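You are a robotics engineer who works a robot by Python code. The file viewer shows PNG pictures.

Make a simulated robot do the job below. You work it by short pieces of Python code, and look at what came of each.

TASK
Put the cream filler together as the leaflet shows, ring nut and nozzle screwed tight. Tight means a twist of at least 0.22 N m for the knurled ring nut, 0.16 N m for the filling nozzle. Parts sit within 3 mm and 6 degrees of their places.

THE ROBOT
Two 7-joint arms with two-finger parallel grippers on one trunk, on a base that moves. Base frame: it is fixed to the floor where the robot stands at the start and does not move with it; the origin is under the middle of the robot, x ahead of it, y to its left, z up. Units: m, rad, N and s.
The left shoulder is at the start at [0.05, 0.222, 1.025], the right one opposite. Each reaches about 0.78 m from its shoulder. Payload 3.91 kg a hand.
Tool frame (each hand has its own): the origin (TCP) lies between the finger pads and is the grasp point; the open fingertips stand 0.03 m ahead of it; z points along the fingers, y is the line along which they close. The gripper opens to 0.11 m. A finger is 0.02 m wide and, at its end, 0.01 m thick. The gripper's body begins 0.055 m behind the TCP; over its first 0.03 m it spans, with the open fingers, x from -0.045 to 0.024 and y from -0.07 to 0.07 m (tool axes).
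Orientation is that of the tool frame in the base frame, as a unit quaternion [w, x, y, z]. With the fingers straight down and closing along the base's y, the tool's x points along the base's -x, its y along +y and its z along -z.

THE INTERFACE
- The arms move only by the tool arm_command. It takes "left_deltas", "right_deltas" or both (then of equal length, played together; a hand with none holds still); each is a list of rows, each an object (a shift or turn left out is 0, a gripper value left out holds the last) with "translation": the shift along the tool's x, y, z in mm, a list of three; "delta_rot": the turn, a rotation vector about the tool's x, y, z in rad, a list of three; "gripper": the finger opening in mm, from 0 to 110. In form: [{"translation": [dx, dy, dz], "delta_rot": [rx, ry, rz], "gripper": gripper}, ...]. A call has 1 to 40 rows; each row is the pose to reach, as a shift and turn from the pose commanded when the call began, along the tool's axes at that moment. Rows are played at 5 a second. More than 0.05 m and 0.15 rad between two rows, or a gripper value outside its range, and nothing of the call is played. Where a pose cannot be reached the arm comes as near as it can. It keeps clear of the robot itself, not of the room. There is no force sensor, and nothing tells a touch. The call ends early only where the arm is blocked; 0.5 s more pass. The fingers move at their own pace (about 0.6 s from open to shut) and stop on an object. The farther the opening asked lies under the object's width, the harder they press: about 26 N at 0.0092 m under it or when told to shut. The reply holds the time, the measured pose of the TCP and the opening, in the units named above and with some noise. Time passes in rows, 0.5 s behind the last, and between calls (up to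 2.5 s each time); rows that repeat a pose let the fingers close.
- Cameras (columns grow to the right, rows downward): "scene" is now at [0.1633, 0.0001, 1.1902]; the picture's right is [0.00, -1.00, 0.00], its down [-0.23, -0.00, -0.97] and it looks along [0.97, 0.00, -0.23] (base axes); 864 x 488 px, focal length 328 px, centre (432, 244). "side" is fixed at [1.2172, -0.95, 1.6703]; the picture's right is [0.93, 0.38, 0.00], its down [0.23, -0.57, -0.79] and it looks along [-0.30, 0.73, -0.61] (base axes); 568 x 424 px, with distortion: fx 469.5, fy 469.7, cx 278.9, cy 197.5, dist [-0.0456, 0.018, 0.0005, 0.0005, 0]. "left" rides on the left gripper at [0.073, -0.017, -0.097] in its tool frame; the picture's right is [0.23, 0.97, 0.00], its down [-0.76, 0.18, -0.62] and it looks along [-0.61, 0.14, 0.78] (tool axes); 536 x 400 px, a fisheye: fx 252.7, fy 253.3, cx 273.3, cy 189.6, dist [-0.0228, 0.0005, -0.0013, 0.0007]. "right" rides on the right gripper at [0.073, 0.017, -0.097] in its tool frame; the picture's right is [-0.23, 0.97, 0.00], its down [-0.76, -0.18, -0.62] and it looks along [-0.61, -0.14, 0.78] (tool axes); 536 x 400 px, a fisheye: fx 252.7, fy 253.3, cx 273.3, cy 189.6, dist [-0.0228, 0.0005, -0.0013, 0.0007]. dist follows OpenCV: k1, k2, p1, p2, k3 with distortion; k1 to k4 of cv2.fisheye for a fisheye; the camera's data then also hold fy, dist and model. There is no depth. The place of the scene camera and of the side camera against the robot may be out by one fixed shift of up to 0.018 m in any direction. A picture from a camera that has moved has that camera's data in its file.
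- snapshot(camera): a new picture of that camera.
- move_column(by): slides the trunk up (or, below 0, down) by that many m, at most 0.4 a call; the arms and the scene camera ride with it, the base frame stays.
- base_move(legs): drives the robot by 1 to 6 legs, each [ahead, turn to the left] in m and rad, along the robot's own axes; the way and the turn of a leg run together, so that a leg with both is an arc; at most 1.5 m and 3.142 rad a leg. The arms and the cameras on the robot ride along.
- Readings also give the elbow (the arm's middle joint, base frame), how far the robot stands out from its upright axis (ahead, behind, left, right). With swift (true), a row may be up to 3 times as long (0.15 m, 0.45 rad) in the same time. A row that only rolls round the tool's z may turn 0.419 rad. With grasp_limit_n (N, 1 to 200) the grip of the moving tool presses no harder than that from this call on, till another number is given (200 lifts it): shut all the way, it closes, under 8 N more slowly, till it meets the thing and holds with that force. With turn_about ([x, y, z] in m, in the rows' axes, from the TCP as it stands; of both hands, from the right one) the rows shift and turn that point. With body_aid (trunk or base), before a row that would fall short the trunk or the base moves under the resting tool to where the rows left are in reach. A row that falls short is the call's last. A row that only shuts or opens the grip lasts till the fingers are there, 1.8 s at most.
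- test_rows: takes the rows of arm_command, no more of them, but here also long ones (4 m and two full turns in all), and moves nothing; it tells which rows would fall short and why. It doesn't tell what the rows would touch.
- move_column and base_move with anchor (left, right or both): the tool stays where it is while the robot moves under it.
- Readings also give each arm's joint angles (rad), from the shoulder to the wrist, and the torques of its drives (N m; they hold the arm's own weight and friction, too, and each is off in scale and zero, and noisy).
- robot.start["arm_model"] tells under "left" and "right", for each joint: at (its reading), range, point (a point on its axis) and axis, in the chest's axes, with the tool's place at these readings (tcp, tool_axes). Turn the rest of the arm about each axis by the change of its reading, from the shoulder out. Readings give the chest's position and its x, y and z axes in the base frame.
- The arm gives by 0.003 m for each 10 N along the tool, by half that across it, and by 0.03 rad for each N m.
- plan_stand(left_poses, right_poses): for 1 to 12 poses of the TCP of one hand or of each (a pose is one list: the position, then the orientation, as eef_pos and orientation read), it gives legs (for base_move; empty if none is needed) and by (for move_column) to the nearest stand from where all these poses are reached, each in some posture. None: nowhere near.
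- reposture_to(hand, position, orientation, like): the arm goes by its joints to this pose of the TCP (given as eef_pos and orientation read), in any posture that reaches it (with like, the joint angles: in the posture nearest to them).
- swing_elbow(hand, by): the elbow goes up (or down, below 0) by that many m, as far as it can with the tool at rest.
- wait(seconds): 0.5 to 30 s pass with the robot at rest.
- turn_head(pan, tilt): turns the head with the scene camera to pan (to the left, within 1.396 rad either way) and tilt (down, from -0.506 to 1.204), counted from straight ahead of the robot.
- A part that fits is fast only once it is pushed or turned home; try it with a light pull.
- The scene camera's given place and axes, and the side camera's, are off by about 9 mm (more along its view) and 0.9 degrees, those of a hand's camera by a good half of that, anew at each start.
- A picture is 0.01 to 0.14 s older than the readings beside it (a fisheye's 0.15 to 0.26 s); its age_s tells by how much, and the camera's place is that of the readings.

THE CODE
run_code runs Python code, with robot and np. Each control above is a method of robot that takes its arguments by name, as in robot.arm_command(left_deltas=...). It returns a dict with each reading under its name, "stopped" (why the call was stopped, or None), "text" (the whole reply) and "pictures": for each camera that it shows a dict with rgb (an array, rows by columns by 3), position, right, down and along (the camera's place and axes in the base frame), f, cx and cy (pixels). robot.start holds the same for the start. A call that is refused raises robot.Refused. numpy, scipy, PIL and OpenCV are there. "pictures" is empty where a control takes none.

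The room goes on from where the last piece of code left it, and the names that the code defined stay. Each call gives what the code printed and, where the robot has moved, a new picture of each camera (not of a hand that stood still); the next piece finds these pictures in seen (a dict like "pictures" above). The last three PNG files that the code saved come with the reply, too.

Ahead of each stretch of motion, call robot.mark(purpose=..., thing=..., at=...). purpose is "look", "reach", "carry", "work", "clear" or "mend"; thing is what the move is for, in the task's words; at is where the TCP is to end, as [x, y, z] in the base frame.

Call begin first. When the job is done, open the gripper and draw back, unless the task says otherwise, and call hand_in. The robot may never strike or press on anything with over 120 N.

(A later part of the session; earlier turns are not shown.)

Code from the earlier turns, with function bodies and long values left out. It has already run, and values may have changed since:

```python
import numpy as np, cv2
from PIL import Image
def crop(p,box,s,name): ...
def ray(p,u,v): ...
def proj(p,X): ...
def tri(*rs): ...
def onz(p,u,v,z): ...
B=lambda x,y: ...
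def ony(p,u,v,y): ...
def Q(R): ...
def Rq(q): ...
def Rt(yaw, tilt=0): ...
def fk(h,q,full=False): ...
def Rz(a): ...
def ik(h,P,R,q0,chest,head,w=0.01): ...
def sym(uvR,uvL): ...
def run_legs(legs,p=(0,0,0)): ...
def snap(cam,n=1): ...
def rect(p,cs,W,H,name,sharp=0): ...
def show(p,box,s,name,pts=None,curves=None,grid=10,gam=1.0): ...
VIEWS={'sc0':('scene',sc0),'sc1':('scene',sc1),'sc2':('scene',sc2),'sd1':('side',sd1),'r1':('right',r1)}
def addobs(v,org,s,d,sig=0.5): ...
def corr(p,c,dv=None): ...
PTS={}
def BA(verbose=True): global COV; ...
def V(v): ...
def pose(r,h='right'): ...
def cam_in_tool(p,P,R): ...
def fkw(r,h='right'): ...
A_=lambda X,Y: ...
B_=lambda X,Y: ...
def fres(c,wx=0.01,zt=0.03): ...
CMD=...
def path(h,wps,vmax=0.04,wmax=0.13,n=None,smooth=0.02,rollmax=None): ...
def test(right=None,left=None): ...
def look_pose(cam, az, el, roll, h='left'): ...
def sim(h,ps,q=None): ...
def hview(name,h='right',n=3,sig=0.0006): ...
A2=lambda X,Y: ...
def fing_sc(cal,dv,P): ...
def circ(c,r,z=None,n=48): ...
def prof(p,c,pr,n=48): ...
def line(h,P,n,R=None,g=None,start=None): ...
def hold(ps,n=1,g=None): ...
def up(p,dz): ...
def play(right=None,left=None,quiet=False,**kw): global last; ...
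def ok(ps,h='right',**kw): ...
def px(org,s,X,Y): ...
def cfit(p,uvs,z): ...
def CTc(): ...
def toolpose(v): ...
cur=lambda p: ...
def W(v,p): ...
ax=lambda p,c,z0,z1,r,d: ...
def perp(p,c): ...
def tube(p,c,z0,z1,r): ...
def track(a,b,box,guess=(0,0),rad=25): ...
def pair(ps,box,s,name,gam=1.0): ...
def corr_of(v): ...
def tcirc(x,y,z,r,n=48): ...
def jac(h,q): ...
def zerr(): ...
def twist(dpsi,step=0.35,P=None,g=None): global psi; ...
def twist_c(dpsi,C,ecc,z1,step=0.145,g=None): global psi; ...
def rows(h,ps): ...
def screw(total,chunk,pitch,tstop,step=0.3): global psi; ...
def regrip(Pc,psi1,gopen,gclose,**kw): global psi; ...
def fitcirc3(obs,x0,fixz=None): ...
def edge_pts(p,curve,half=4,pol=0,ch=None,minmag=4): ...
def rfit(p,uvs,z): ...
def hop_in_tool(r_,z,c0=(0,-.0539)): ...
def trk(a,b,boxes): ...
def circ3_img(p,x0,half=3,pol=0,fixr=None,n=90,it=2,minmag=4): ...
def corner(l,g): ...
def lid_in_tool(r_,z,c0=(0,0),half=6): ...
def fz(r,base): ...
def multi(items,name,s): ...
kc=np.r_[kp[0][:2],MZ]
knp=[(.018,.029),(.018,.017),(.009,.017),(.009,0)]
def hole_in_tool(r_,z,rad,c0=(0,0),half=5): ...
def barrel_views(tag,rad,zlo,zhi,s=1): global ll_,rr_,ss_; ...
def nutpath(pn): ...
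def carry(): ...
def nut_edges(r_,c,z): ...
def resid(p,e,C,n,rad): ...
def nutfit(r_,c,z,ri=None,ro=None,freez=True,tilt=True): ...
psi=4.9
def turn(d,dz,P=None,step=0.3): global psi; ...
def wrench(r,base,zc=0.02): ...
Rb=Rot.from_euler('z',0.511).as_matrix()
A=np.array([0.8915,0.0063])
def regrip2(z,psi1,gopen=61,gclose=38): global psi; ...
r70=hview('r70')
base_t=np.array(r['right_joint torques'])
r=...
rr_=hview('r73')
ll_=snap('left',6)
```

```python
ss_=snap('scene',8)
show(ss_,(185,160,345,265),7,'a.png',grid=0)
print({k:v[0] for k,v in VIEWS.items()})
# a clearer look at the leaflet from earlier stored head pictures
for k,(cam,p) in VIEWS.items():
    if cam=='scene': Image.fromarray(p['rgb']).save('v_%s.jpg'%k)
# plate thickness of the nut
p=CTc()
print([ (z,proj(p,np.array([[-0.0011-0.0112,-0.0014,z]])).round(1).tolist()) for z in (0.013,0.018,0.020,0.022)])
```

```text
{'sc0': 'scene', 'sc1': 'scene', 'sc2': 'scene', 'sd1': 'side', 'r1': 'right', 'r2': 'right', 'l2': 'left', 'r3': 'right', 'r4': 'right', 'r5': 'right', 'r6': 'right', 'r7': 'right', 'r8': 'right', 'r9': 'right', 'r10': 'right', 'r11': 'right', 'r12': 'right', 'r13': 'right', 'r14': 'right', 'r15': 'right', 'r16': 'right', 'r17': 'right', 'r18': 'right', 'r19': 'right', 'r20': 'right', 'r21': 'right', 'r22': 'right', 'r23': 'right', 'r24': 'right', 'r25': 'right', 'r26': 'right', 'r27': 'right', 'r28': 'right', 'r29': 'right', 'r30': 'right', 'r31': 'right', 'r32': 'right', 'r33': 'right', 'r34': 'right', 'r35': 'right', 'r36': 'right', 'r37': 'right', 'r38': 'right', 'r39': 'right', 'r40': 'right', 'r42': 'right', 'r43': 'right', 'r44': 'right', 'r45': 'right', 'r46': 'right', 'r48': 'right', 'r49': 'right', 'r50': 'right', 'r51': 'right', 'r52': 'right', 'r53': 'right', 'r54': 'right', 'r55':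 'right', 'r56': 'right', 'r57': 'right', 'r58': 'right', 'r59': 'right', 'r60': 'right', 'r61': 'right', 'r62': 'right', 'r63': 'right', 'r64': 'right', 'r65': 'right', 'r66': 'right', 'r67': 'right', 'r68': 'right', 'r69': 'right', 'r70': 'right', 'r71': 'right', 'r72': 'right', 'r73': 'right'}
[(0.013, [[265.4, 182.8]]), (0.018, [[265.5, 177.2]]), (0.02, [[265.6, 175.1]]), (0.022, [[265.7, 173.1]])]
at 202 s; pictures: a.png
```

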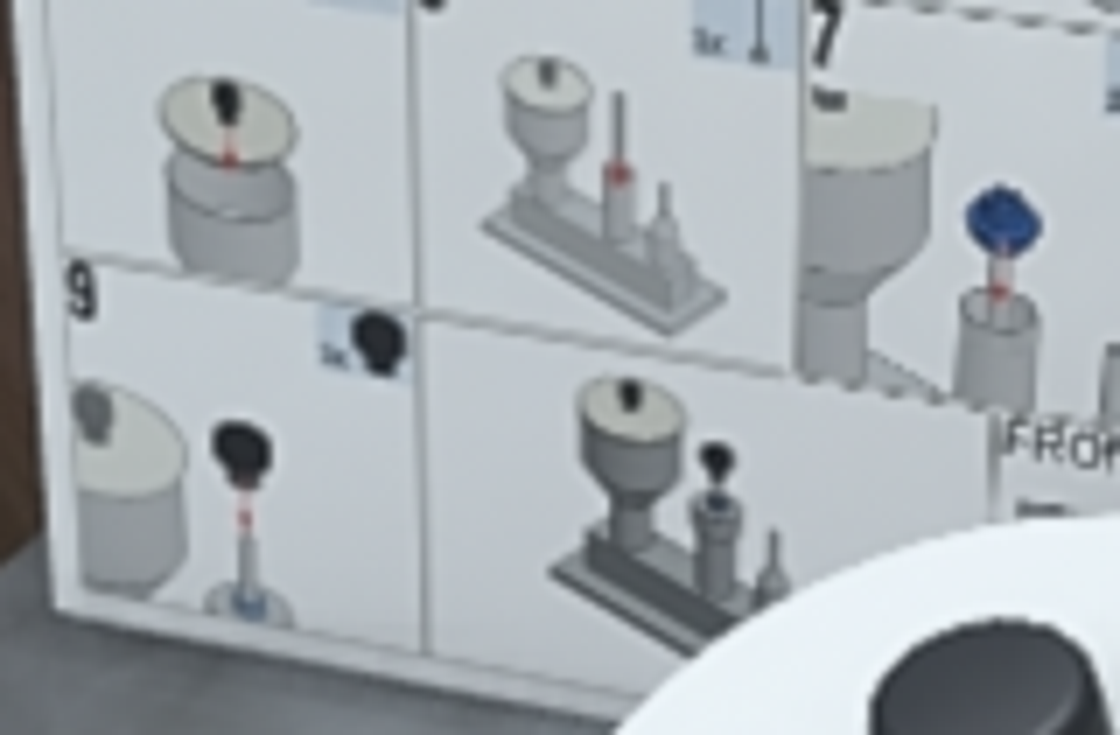

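```python
P0,R0n,_=CMD['right']; P0=P0.copy()
robot.mark(purpose='clear',thing='knurled ring nut',at=[0.8915,0.0063,1.128])
save=list(CMD['right'])
pre=[(up(P0,0.0005),R0n,56),(up(P0,0.001),R0n,61)]
CMD['right']=list(pre[-1]); ps=pre+path('right',[(np.r_[A,1.128],R0n,61)],vmax=0.03); CMD['right']=save
r=play(right=ps)
RK=Rt(2.9); Pk=np.array([1.1775,-0.1802,0.962])+RK@np.array([0.0008,0,0])
robot.mark(purpose='reach',thing='black knob',at=[1.1783,-0.1804,0.929])
ps=path('right',[(np.array([0.95,-0.03,1.132]),Rt(2.22),61),(np.array([1.07,-0.11,1.09]),Rt(2.58),61),(np.array([1.168,-0.174,1.01]),Rt(2.85),61),(Pk,RK,61)],vmax=0.035,wmax=0.13,smooth=0.01)
assert ok(ps)
r=play(right=ps)
rr_=hview('r74'); ll_=snap('left',6); ss_=snap('scene',4)
show(rr_,(200,60,340,180),7,'c.png',curves=prof(V('r74'),kc,knp),gam=0.6)
show(W('l2',ll_),(235,0,315,90),10,'a.png')
show(W('sc2',ss_),(420,285,515,415),7,'b.png')
```

```text
right t 203.9 cmd [0.8915 0.0063 1.128 ] err mm [-0.7 -0.6  0.2] fk [-0.4 -0.4  1.1] rot [ 0.002 -0.001 -0.001] gap 0.061 
   q [2.047, 0.538, -1.573, 2.189, 2.044, -1.531, 0.101] tau [7.49, -0.24, 6.51, -1.65, 0.04, -0.09, -0.05] chest z 1.1992
right t 207.2 cmd [ 1.1783 -0.1804  0.962 ] err mm [-0.8  0.1  0. ] fk [-0.1 -0.7  1.2] rot [ 0.002 -0.    -0.001] gap 0.061 
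   q [1.607, 1.173, -1.768, 1.667, 1.571, -1.405, -1.895] tau [8.61, -0.05, 7.97, 0.24, 0.04, -0.07, -0.09] chest z 1.1994
r74 tcp [ 1.1779 -0.1807  0.9624] cands-cmd mm [[-0.8, -0.7, 0.3], [-0.8, 0.1, 0.0], [-0.1, -0.7, 1.2]] rot [ 0.0021  0.0017 -0.0017]
at 207 s; pictures: scene, right, side, c.png, a.png, b.png
```

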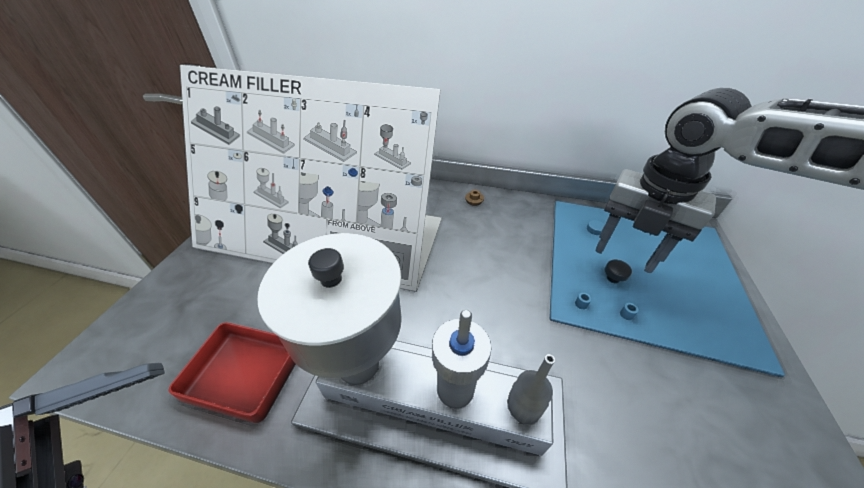

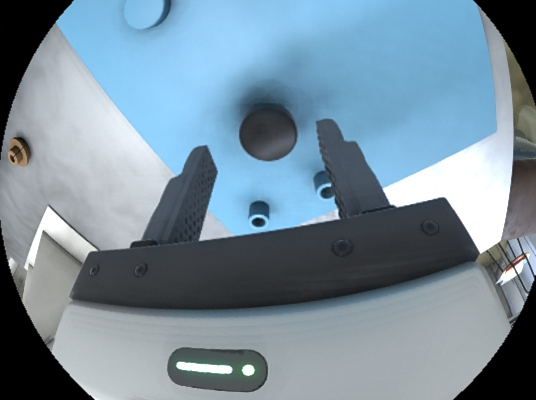

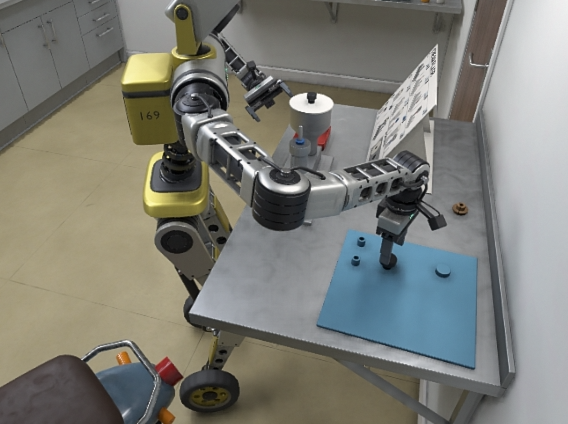

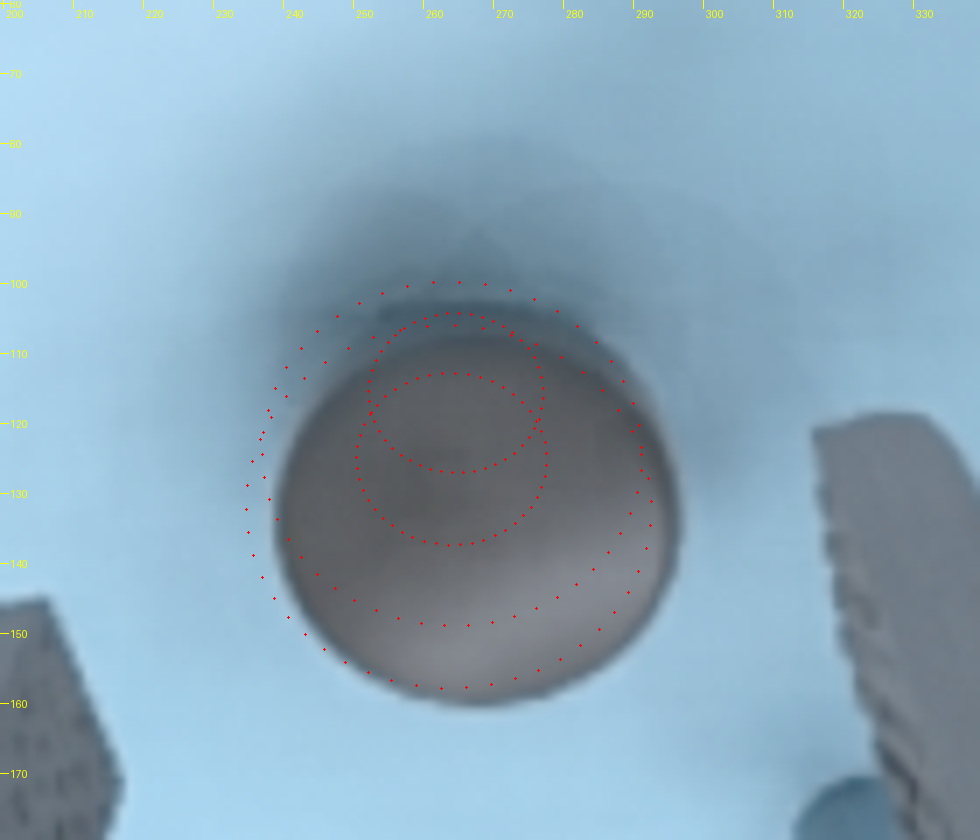

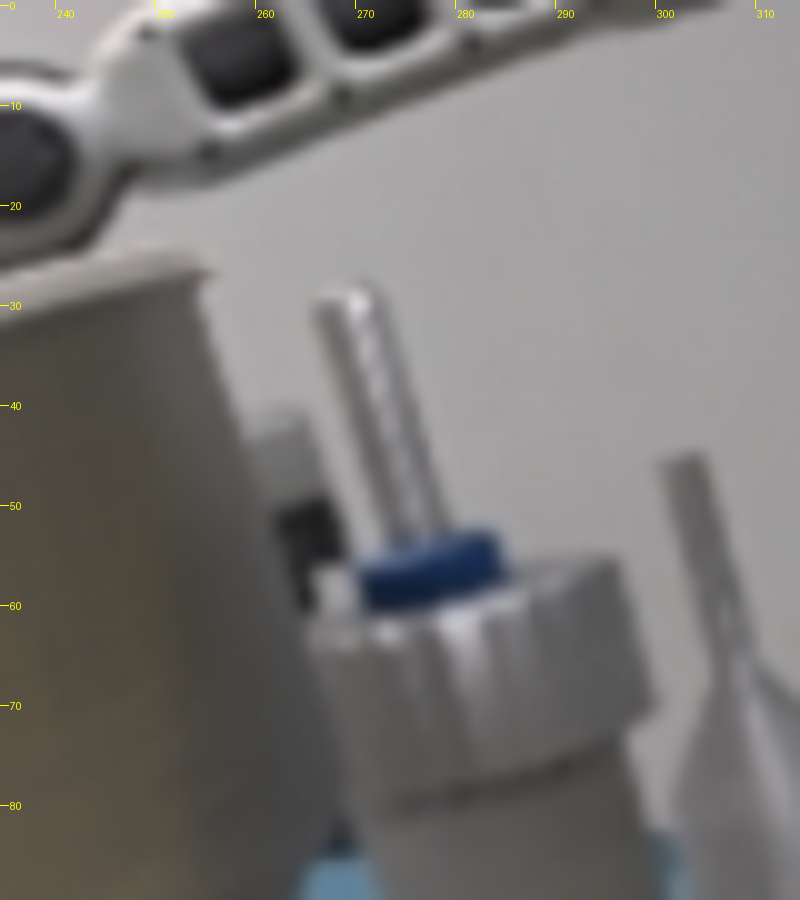

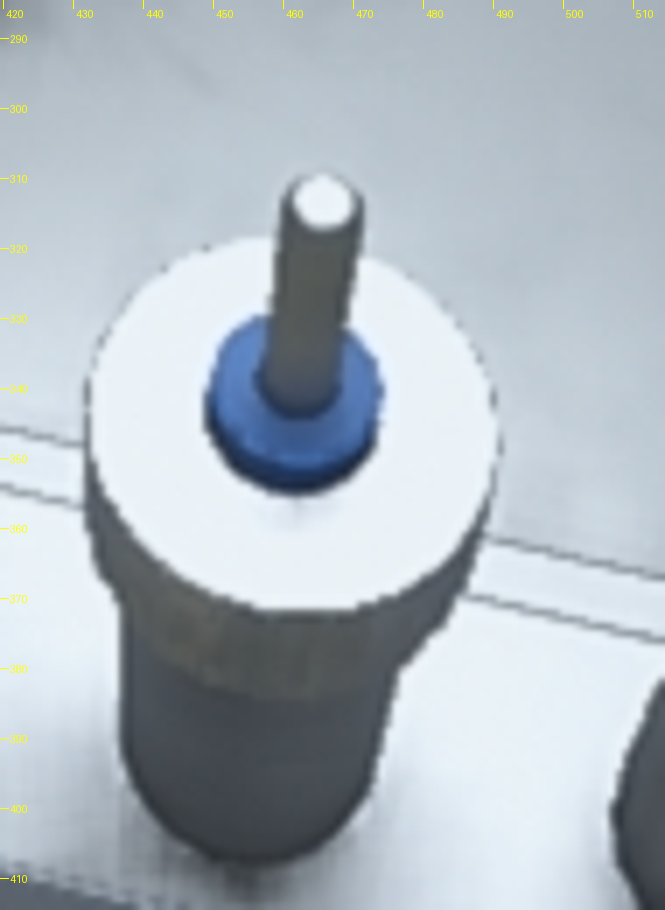

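```python
r74=hview('r74')
p=CTc(); p['rgb']=r74['rgb']
def knobfit(r_,c,z,rad=0.018,vmin=0):
    p=CTc(); p['rgb']=r_['rgb']
    e=edge_pts(p,proj(p,circ([c[0],c[1],z],rad,n=90)),4,1,ch=[0,0,1]); e=e[np.isfinite(e).all(1)]; e=e[e[:,1]>vmin]
    return p,e
p,e=knobfit(r74,(-0.002,0.0025),0.049,vmin=126)
for z in (0.047,0.049,0.051):
    C,rad,a,b=rfit(p,e,z); print(C,rad,a,b, r74['tcp']+r74['Rtool']@C)
show(r74,(220,85,315,175),9,'c.png',pts=e,gam=0.6)
show(W('sc2',ss_),(590,245,645,295),14,'b.png',curves=prof(V('sc2'),kc,knp,24),gam=0.6)
```

```text
r74 tcp [ 1.1779 -0.1807  0.9624] cands-cmd mm [[-0.8, -0.7, 0.3], [-0.8, 0.1, 0.0], [-0.1, -0.7, 1.2]] rot [ 0.0021  0.0017 -0.0017]
[-0.0021  0.0019  0.047 ] 0.018088973621615573 54 54 [ 1.1753 -0.182   0.9154]
[-0.003   0.0017  0.049 ] 0.018345927428417244 54 54 [ 1.1744 -0.1815  0.9134]
[-0.004   0.0014  0.051 ] 0.018602879595423047 54 54 [ 1.1736 -0.181   0.9114]
at 207 s; pictures: c.png, b.png
```

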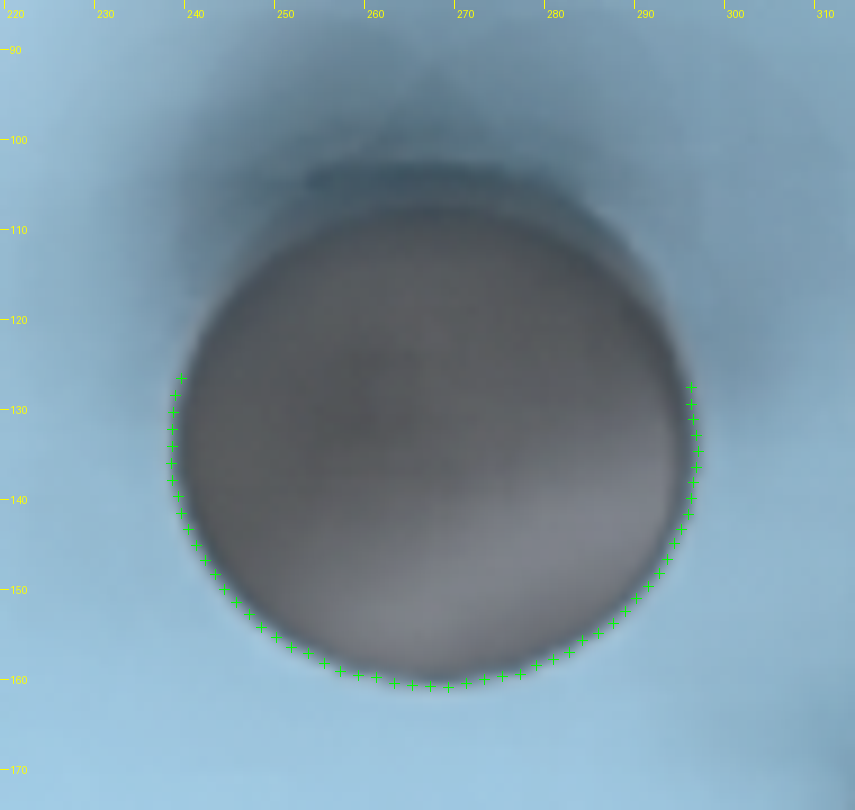

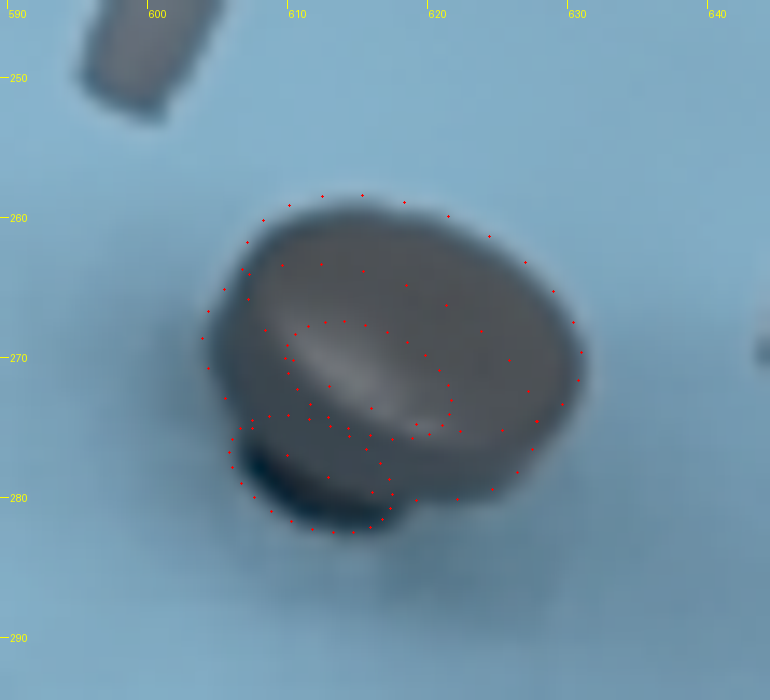

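```python
Pg=Pk+RK@np.array([-0.0020,0.0012,0]); Pg[2]=0.928
ps=path('right',[(Pg,RK,47)],vmax=0.015)
r=play(right=ps)
r75=hview('r75')
p,e=knobfit(r75,(-0.001,0.0),0.0145,vmin=148)
for z in (0.0125,0.0145,0.0165):
    C,rad,a,b=rfit(p,e,z); print(C,rad,a,b, r75['tcp']+r75['Rtool']@C)
show(r75,(200,100,330,210),7,'c.png',pts=e,gam=0.6)
```

```text
right t 208.6 cmd [ 1.176  -0.1811  0.928 ] err mm [ 1.5  0.4 -0.6] fk [ 0.1 -0.4  0.6] rot [ 0.     0.002 -0.001] gap 0.0472 
   q [1.532, 1.159, -1.785, 1.651, 1.536, -1.323, -1.892] tau [7.94, 0.86, 7.58, 0.55, -0.08, 0.09, -0.08] chest z 1.1994
r75 tcp [ 1.1763 -0.1812  0.9279] cands-cmd mm [[-0.4, -0.7, -0.4], [1.5, 0.4, -0.6], [0.1, -0.4, 0.6]] rot [0.0008 0.0016 0.0002]
[0.0001 0.0008 0.0125] 0.018071788012971803 59 59 [ 1.1762 -0.182   0.9154]
[-0.0011  0.0004  0.0145] 0.01841174932261464 59 59 [ 1.1751 -0.1814  0.9134]
[-0.0024  0.      0.0165] 0.018751709422631813 59 59 [ 1.174  -0.1807  0.9114]
at 209 s; pictures: scene, right, side, c.png
```

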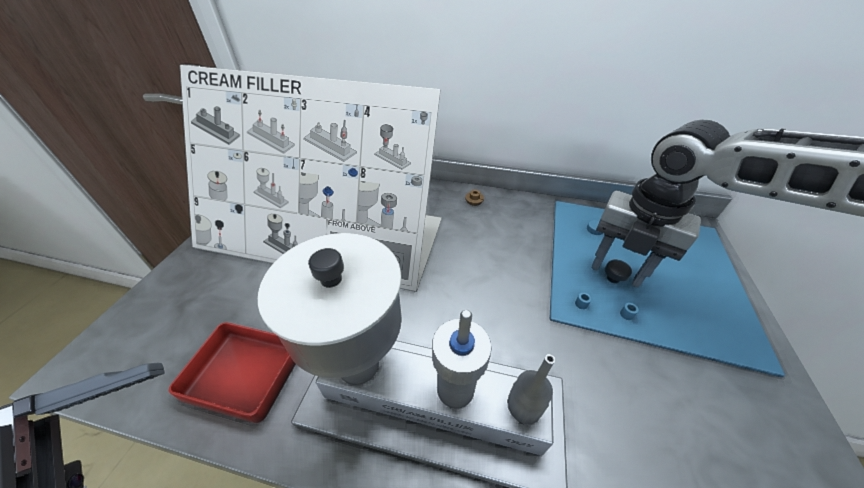

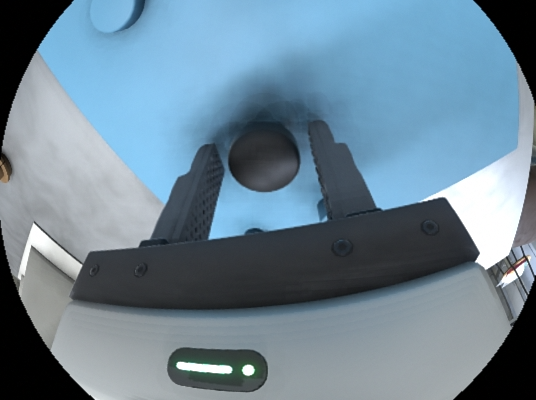

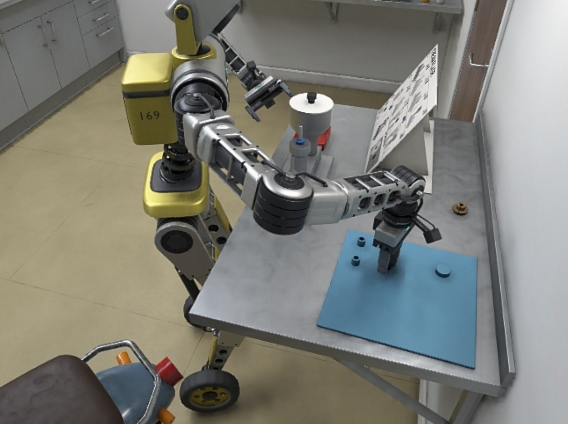

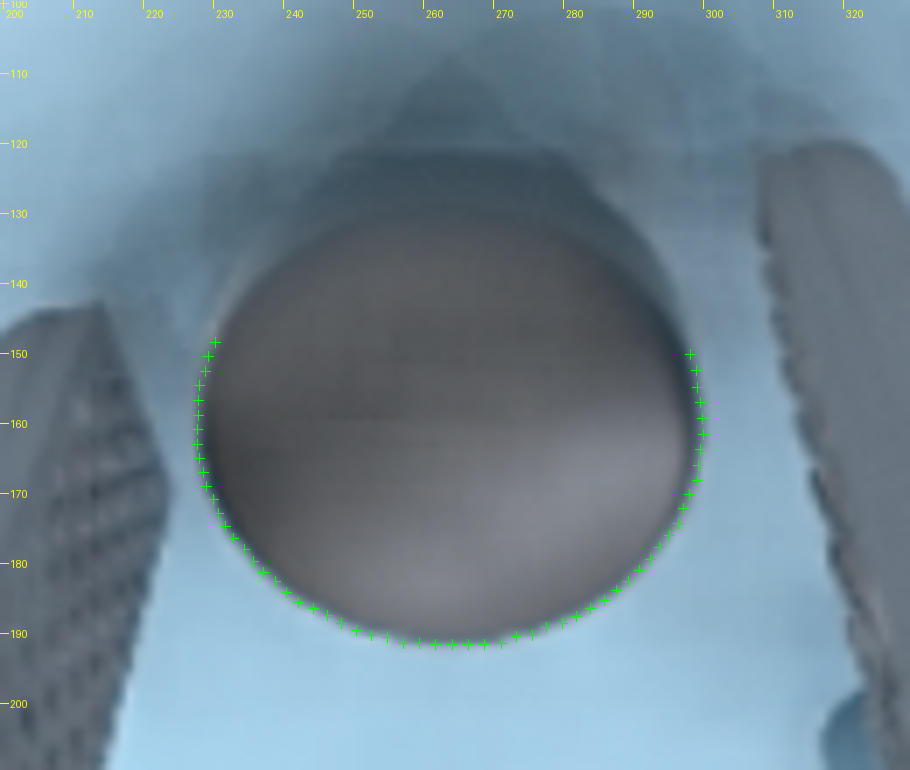

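```python
ps=[(Pg,RK,38),(Pg,RK,22),(Pg,RK,22)]
r=play(right=ps)
r76=hview('r76')
p,e=knobfit(r76,(-0.001,0.0),0.0145,vmin=148)
for z in (0.0125,0.0145,0.0165):
    C,rad,a,b=rfit(p,e,z); print(C,rad,a,b, r76['tcp']+r76['Rtool']@C)
show(r76,(200,100,330,210),7,'c.png',pts=e,gam=0.6)
ss_=snap('scene',6)
show(W('sc2',ss_),(590,245,645,295),14,'b.png',curves=prof(V('sc2'),kc,knp,24),gam=0.6)
```

```text
right t 209.3 cmd [ 1.176  -0.1811  0.928 ] err mm [ 1.5  0.3 -0.7] fk [ 0.2 -0.4  0.6] rot [ 0.     0.002 -0.001] gap 0.0361 
   q [1.532, 1.159, -1.785, 1.651, 1.536, -1.323, -1.892] tau [8.42, 0.83, 7.78, 0.5, -0.02, 0.02, -0.04] chest z 1.1994
r76 tcp [ 1.1763 -0.1813  0.9278] cands-cmd mm [[-0.5, -0.8, -0.6], [1.5, 0.3, -0.7], [0.2, -0.4, 0.6]] rot [0.0008 0.0016 0.0004]
[-0.0003  0.0002  0.0125] 0.017902814849915828 57 59 [ 1.176  -0.1814  0.9153]
[-0.0015 -0.0002  0.0145] 0.018240087373397877 57 59 [ 1.1749 -0.1808  0.9133]
[-0.0027 -0.0005  0.0165] 0.018577357815171763 57 59 [ 1.1738 -0.1801  0.9113]
at 209 s; pictures: scene, right, side, c.png, b.png
```

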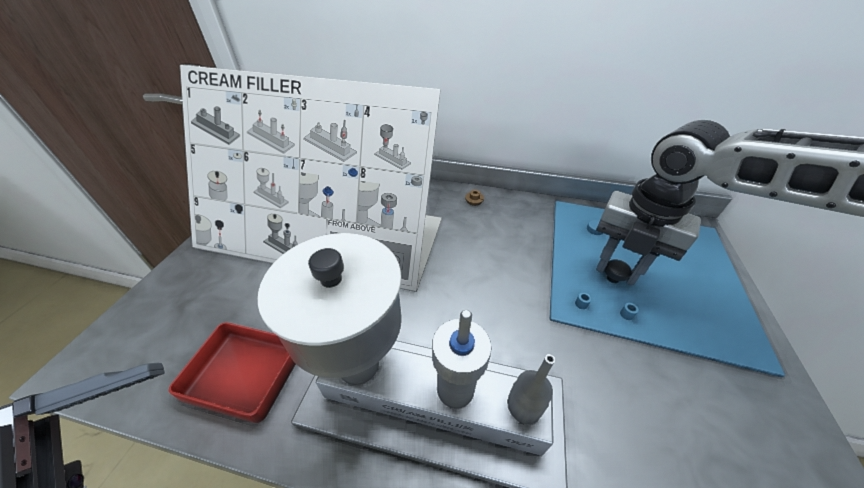

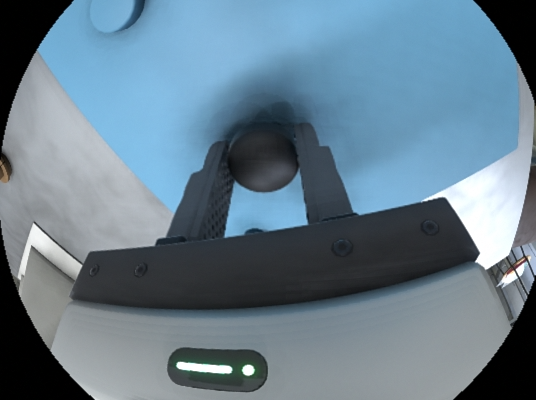

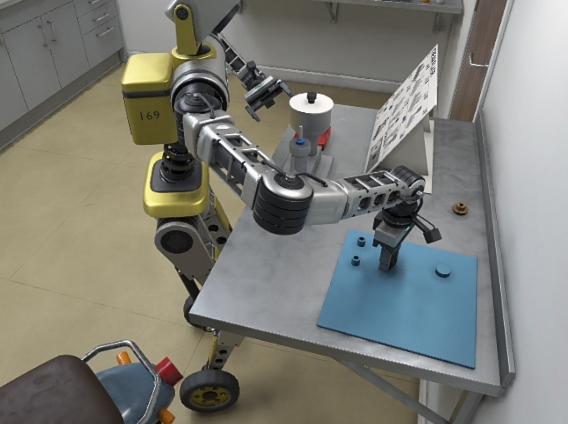

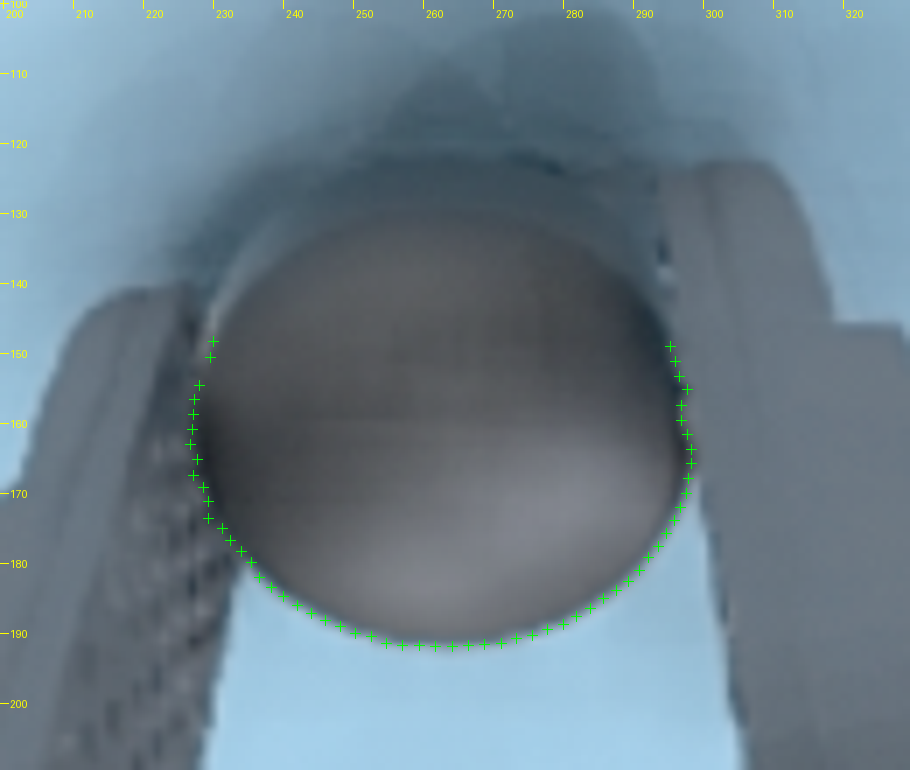

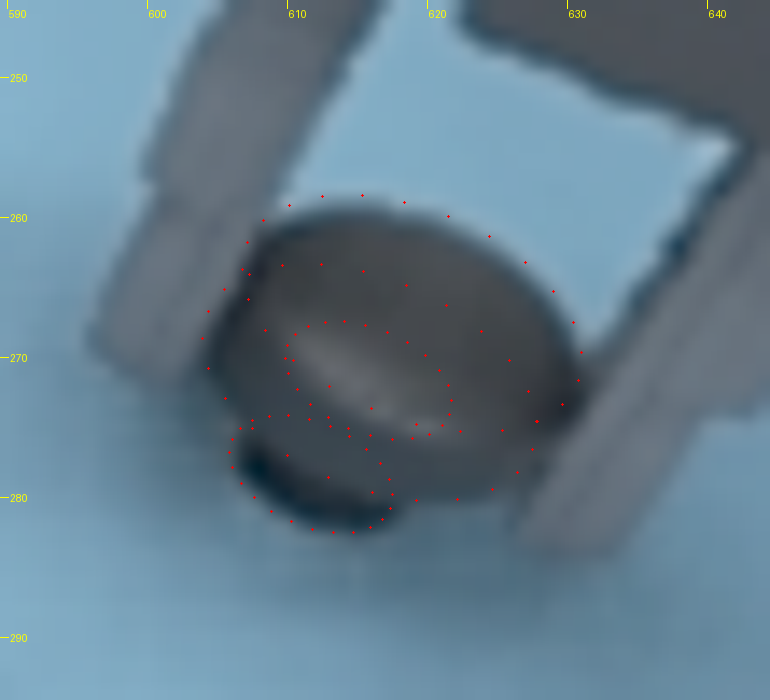

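```python
Pr=np.array([0.8916,0.0064,1.131])
robot.mark(purpose='carry',thing='black knob',at=[0.8916,0.0064,1.11])
ps=path('right',[(up(Pg,0.05),RK,22),(np.array([1.14,-0.157,1.065]),RK,22),(np.array([1.02,-0.078,1.145]),RK,22),(np.array([0.915,-0.009,1.158]),RK,22),(np.array([0.8916,0.0064,1.15]),RK,22),(Pr,RK,22)],vmax=0.03,wmax=0.12,smooth=0.008)
for p in ps[-5:]: print(p[0])
assert ok(ps)
r=play(right=ps); base_t=np.array(r['right_joint torques'])
rr_=hview('r77'); ll_=snap('left',8); ss_=snap('scene',6); c=PTS['bar']
show(W('l2',ll_),(245,0,295,50),18,'a.png',curves=tube(V('l2'),c,1.05,1.082,.0047)+tube(V('l2'),c,1.088,1.105,.009),gam=0.8)
show(W('sc2',ss_),(440,260,500,345),11,'b.png',curves=tube(V('sc2'),c,1.05,1.082,.0047)+tube(V('sc2'),c,1.088,1.105,.009)+tube(V('sc2'),c,1.105,1.117,.018),gam=0.7)
show(rr_,(200,60,330,210),6,'c.png',curves=[tcirc(-0.0012,0,0.0145,0.0182),tcirc(-0.0012,0,1.131-1.038,0.0254),tcirc(-0.0012,0,1.131-1.0445,0.0103)],gam=0.7)
```

```text
[ 0.9546 -0.035   1.1531]
[ 0.9301 -0.0189  1.1561]
[ 0.906  -0.003   1.1548]
[0.892  0.0061 1.1405]
[0.8916 0.0064 1.131 ]
right t 213.4 cmd [0.8916 0.0064 1.131 ] err mm [-1.1  0.1 -0.4] fk [ 0.2  0.3 -0.2] rot [ 0.     0.002 -0.001] gap 0.0361 
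   q [2.018, 0.536, -1.539, 2.182, 2.033, -1.56, -0.738] tau [7.51, 0.83, 6.28, -1.67, -0.08, -0.01, -0.1] chest z 1.1987
r77 tcp [0.8914 0.0064 1.1307] cands-cmd mm [[0.1, -0.5, -0.7], [-1.1, 0.1, -0.4], [0.2, 0.3, -0.2]] rot [0.0006 0.0018 0.0008]
at 213 s; pictures: scene, right, side, a.png, b.png, c.png
```

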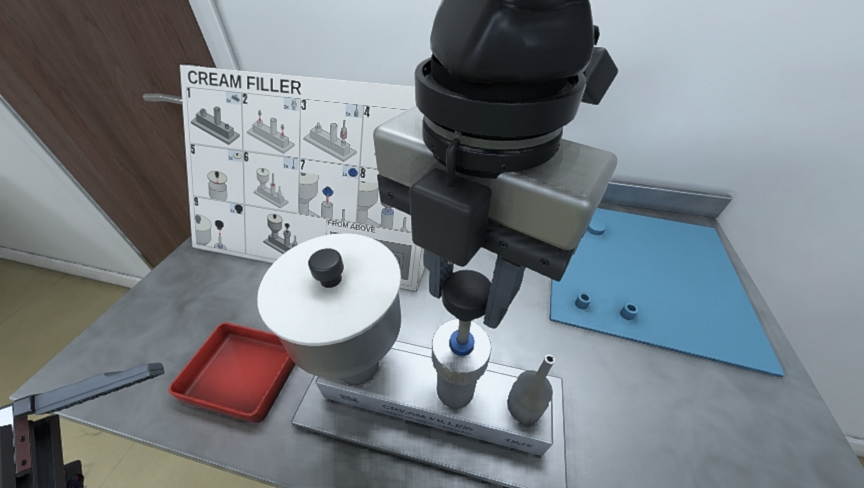

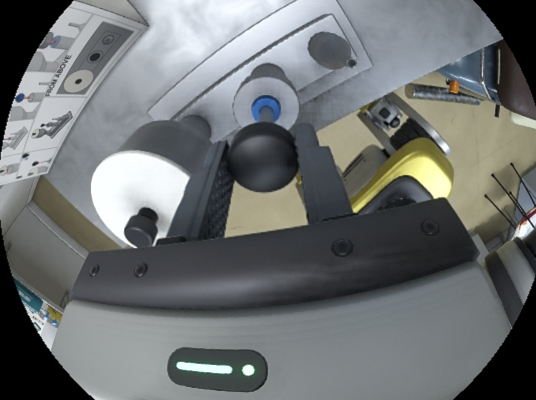

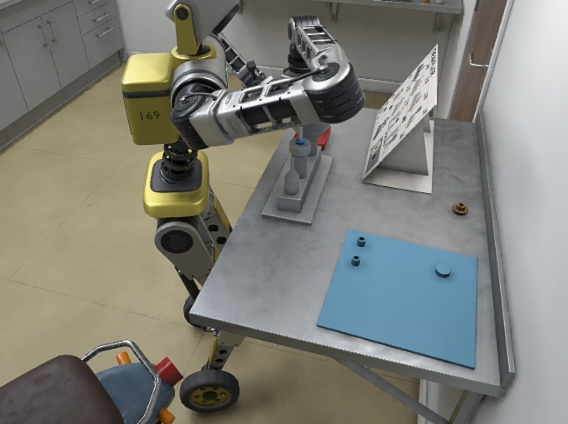

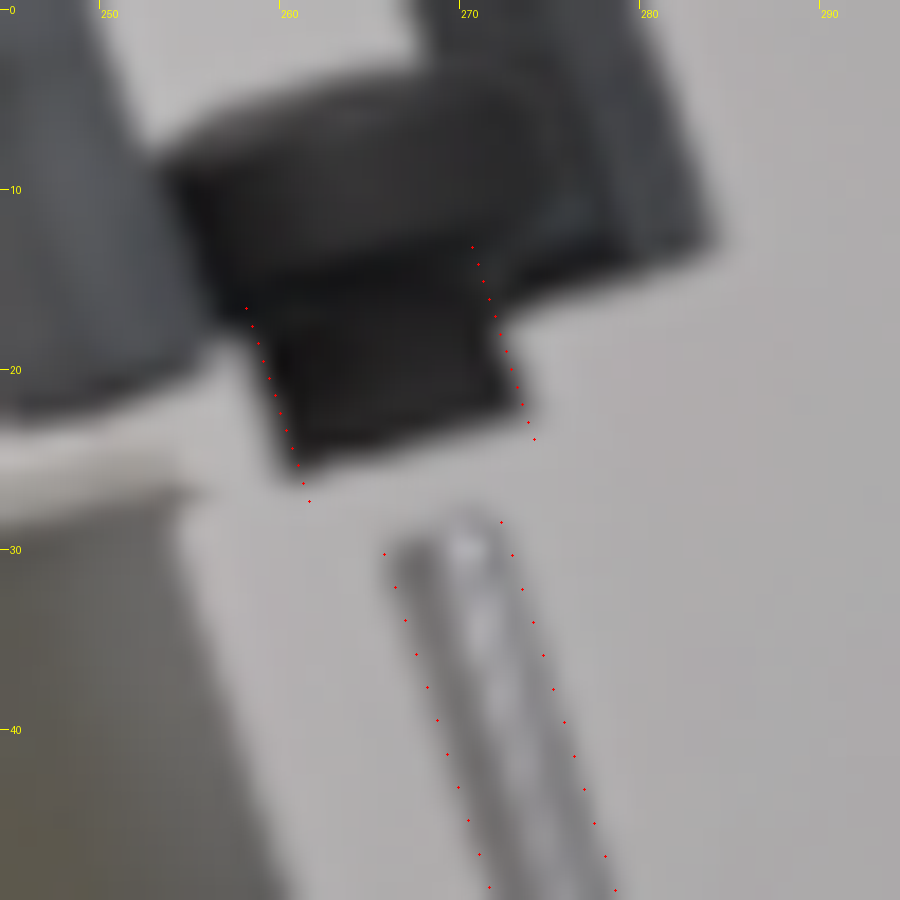

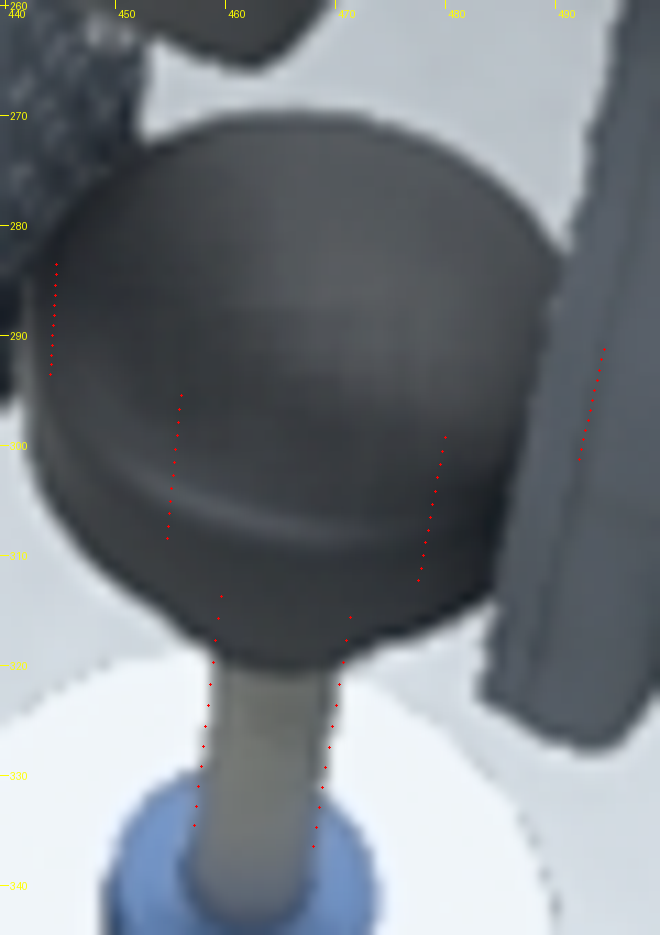

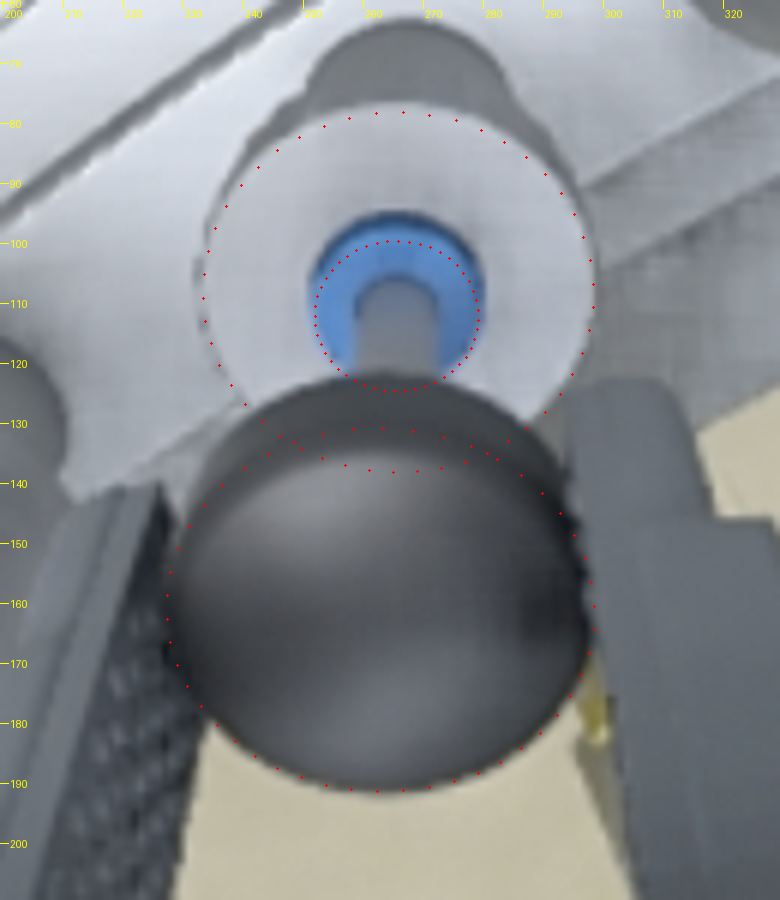

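```python
v=V('sc2')
cs=[proj(v,circ(c,.0181,1.1175,72)),proj(v,circ(c,.0181,1.1065,72)),proj(v,circ(c,.0095,1.090,48)),proj(v,circ(c,.0103,1.0445,48))]
show(W('sc2',ss_),(435,260,500,355),11,'b.png',curves=cs+tube(v,c,1.05,1.082,.0047),gam=0.7)
show(W('l2',ll_),(245,0,295,50),18,'a.png',curves=[proj(V('l2'),circ(c,.0181,1.1175,72)),proj(V('l2'),circ(c,.0181,1.1065,72)),proj(V('l2'),circ(c,.0095,1.090,48))],gam=0.6)
print(v['position'],V('l2')['position'])
p=CTc(); p['rgb']=rr_['rgb']
for z,rad,pol,ch in ((1.131-1.0375,0.0254,-1,None),(1.131-1.0375,0.0112,1,[1,0,0])):
    e=edge_pts(p,proj(p,circ([-0.0005,0,z],rad,n=72)),3,pol,ch=ch); e=e[np.isfinite(e).all(1)]; e=e[e[:,1]<116]; print(rfit(p,e,z))
```

```text
[ 0.746  -0.0183  1.3049] [0.6356 0.274  1.0735]
(array([-0.    ,  0.0003,  0.0935]), np.float64(0.02526044832303847), 42, 42)
(array([-0.0007,  0.    ,  0.0935]), np.float64(0.011633856553497265), 48, 48)
at 213 s; pictures: b.png, a.png
```

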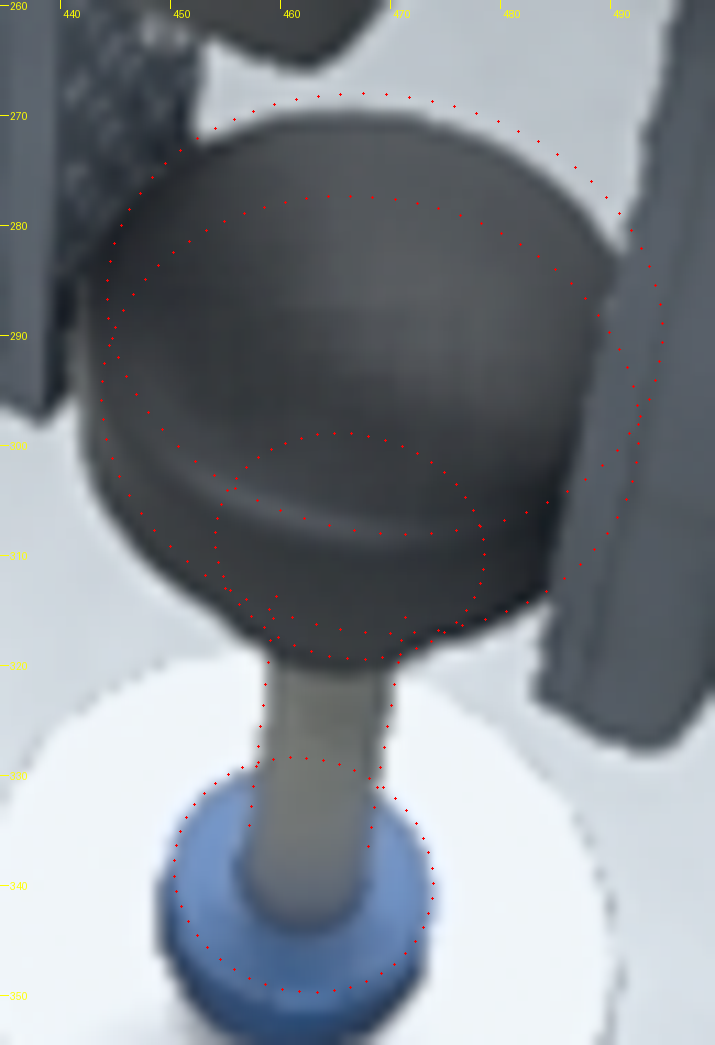

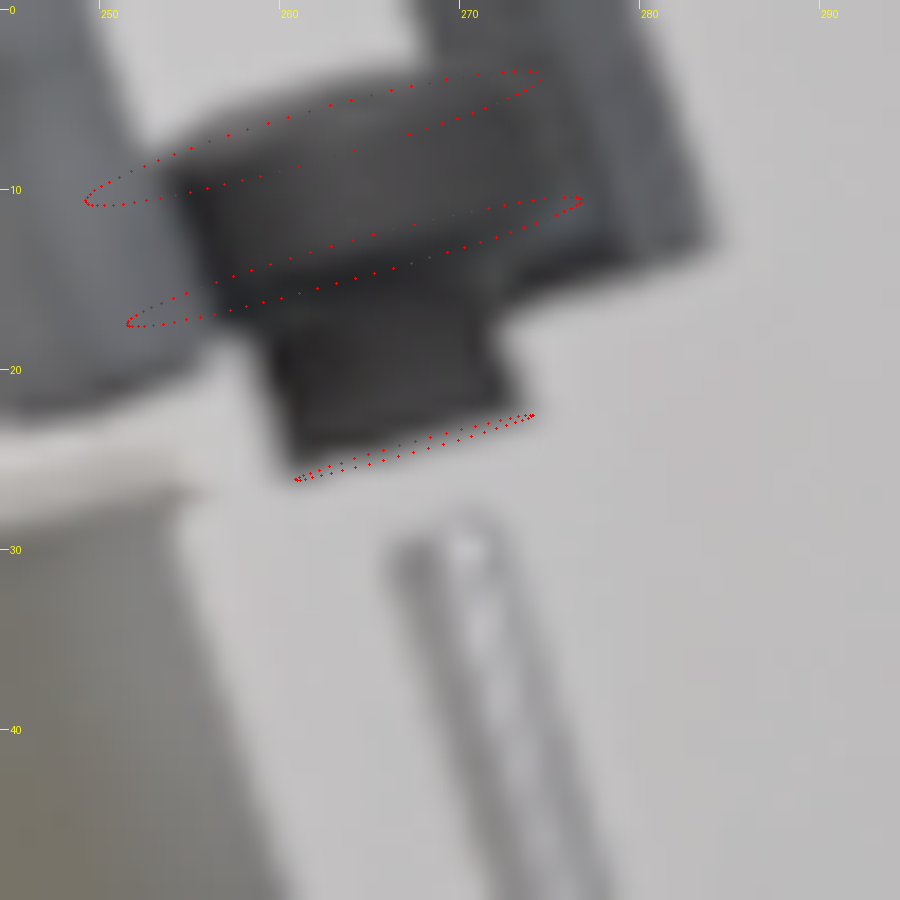

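```python
Pr=np.array([0.8923,0.0057,1.131])
ps=path('right',[(up(Pr,-0.003),RK,22),(up(Pr,-0.014),RK,22)],vmax=0.004,smooth=0.002)
r=play(right=ps); print(Rb@wrench(r,base_t),'zerr',zerr())
def knob_views(tag,zb):
    global rr_,ll_,ss_
    rr_=hview('r'+tag); ll_=snap('left',8); ss_=snap('scene',6); c=PTS['bar']
    show(W('l2',ll_),(245,0,300,65),14,'a.png',curves=tube(V('l2'),c,1.05,1.082,.0047)+[proj(V('l2'),circ(c,.0095,zb,48))],gam=0.7)
    show(rr_,(200,60,330,210),6,'c.png',curves=[tcirc(-0.0012,0,0.0145,0.0182)],gam=0.7)
knob_views('78',1.076)
```

```text
right t 214.8 cmd [0.8923 0.0057 1.117 ] err mm [ 0.2  0.1 -0.1] fk [ 0.  -0.2 -0.4] rot [ 0.     0.002 -0.001] gap 0.0361 
   q [1.99, 0.541, -1.56, 2.204, 1.997, -1.539, -0.73] tau [7.6, 0.65, 6.39, -1.19, -0.05, 0.07, -0.08] chest z 1.1986
[ 0.5222 -0.0874  0.1854] zerr -0.2
r78 tcp [0.8923 0.0054 1.1171] cands-cmd mm [[-0.4, -1.1, 0.7], [0.2, 0.1, -0.1], [0.0, -0.2, -0.4]] rot [-0.001   0.004  -0.0001]
at 215 s; pictures: scene, right, side, a.png, c.png
```

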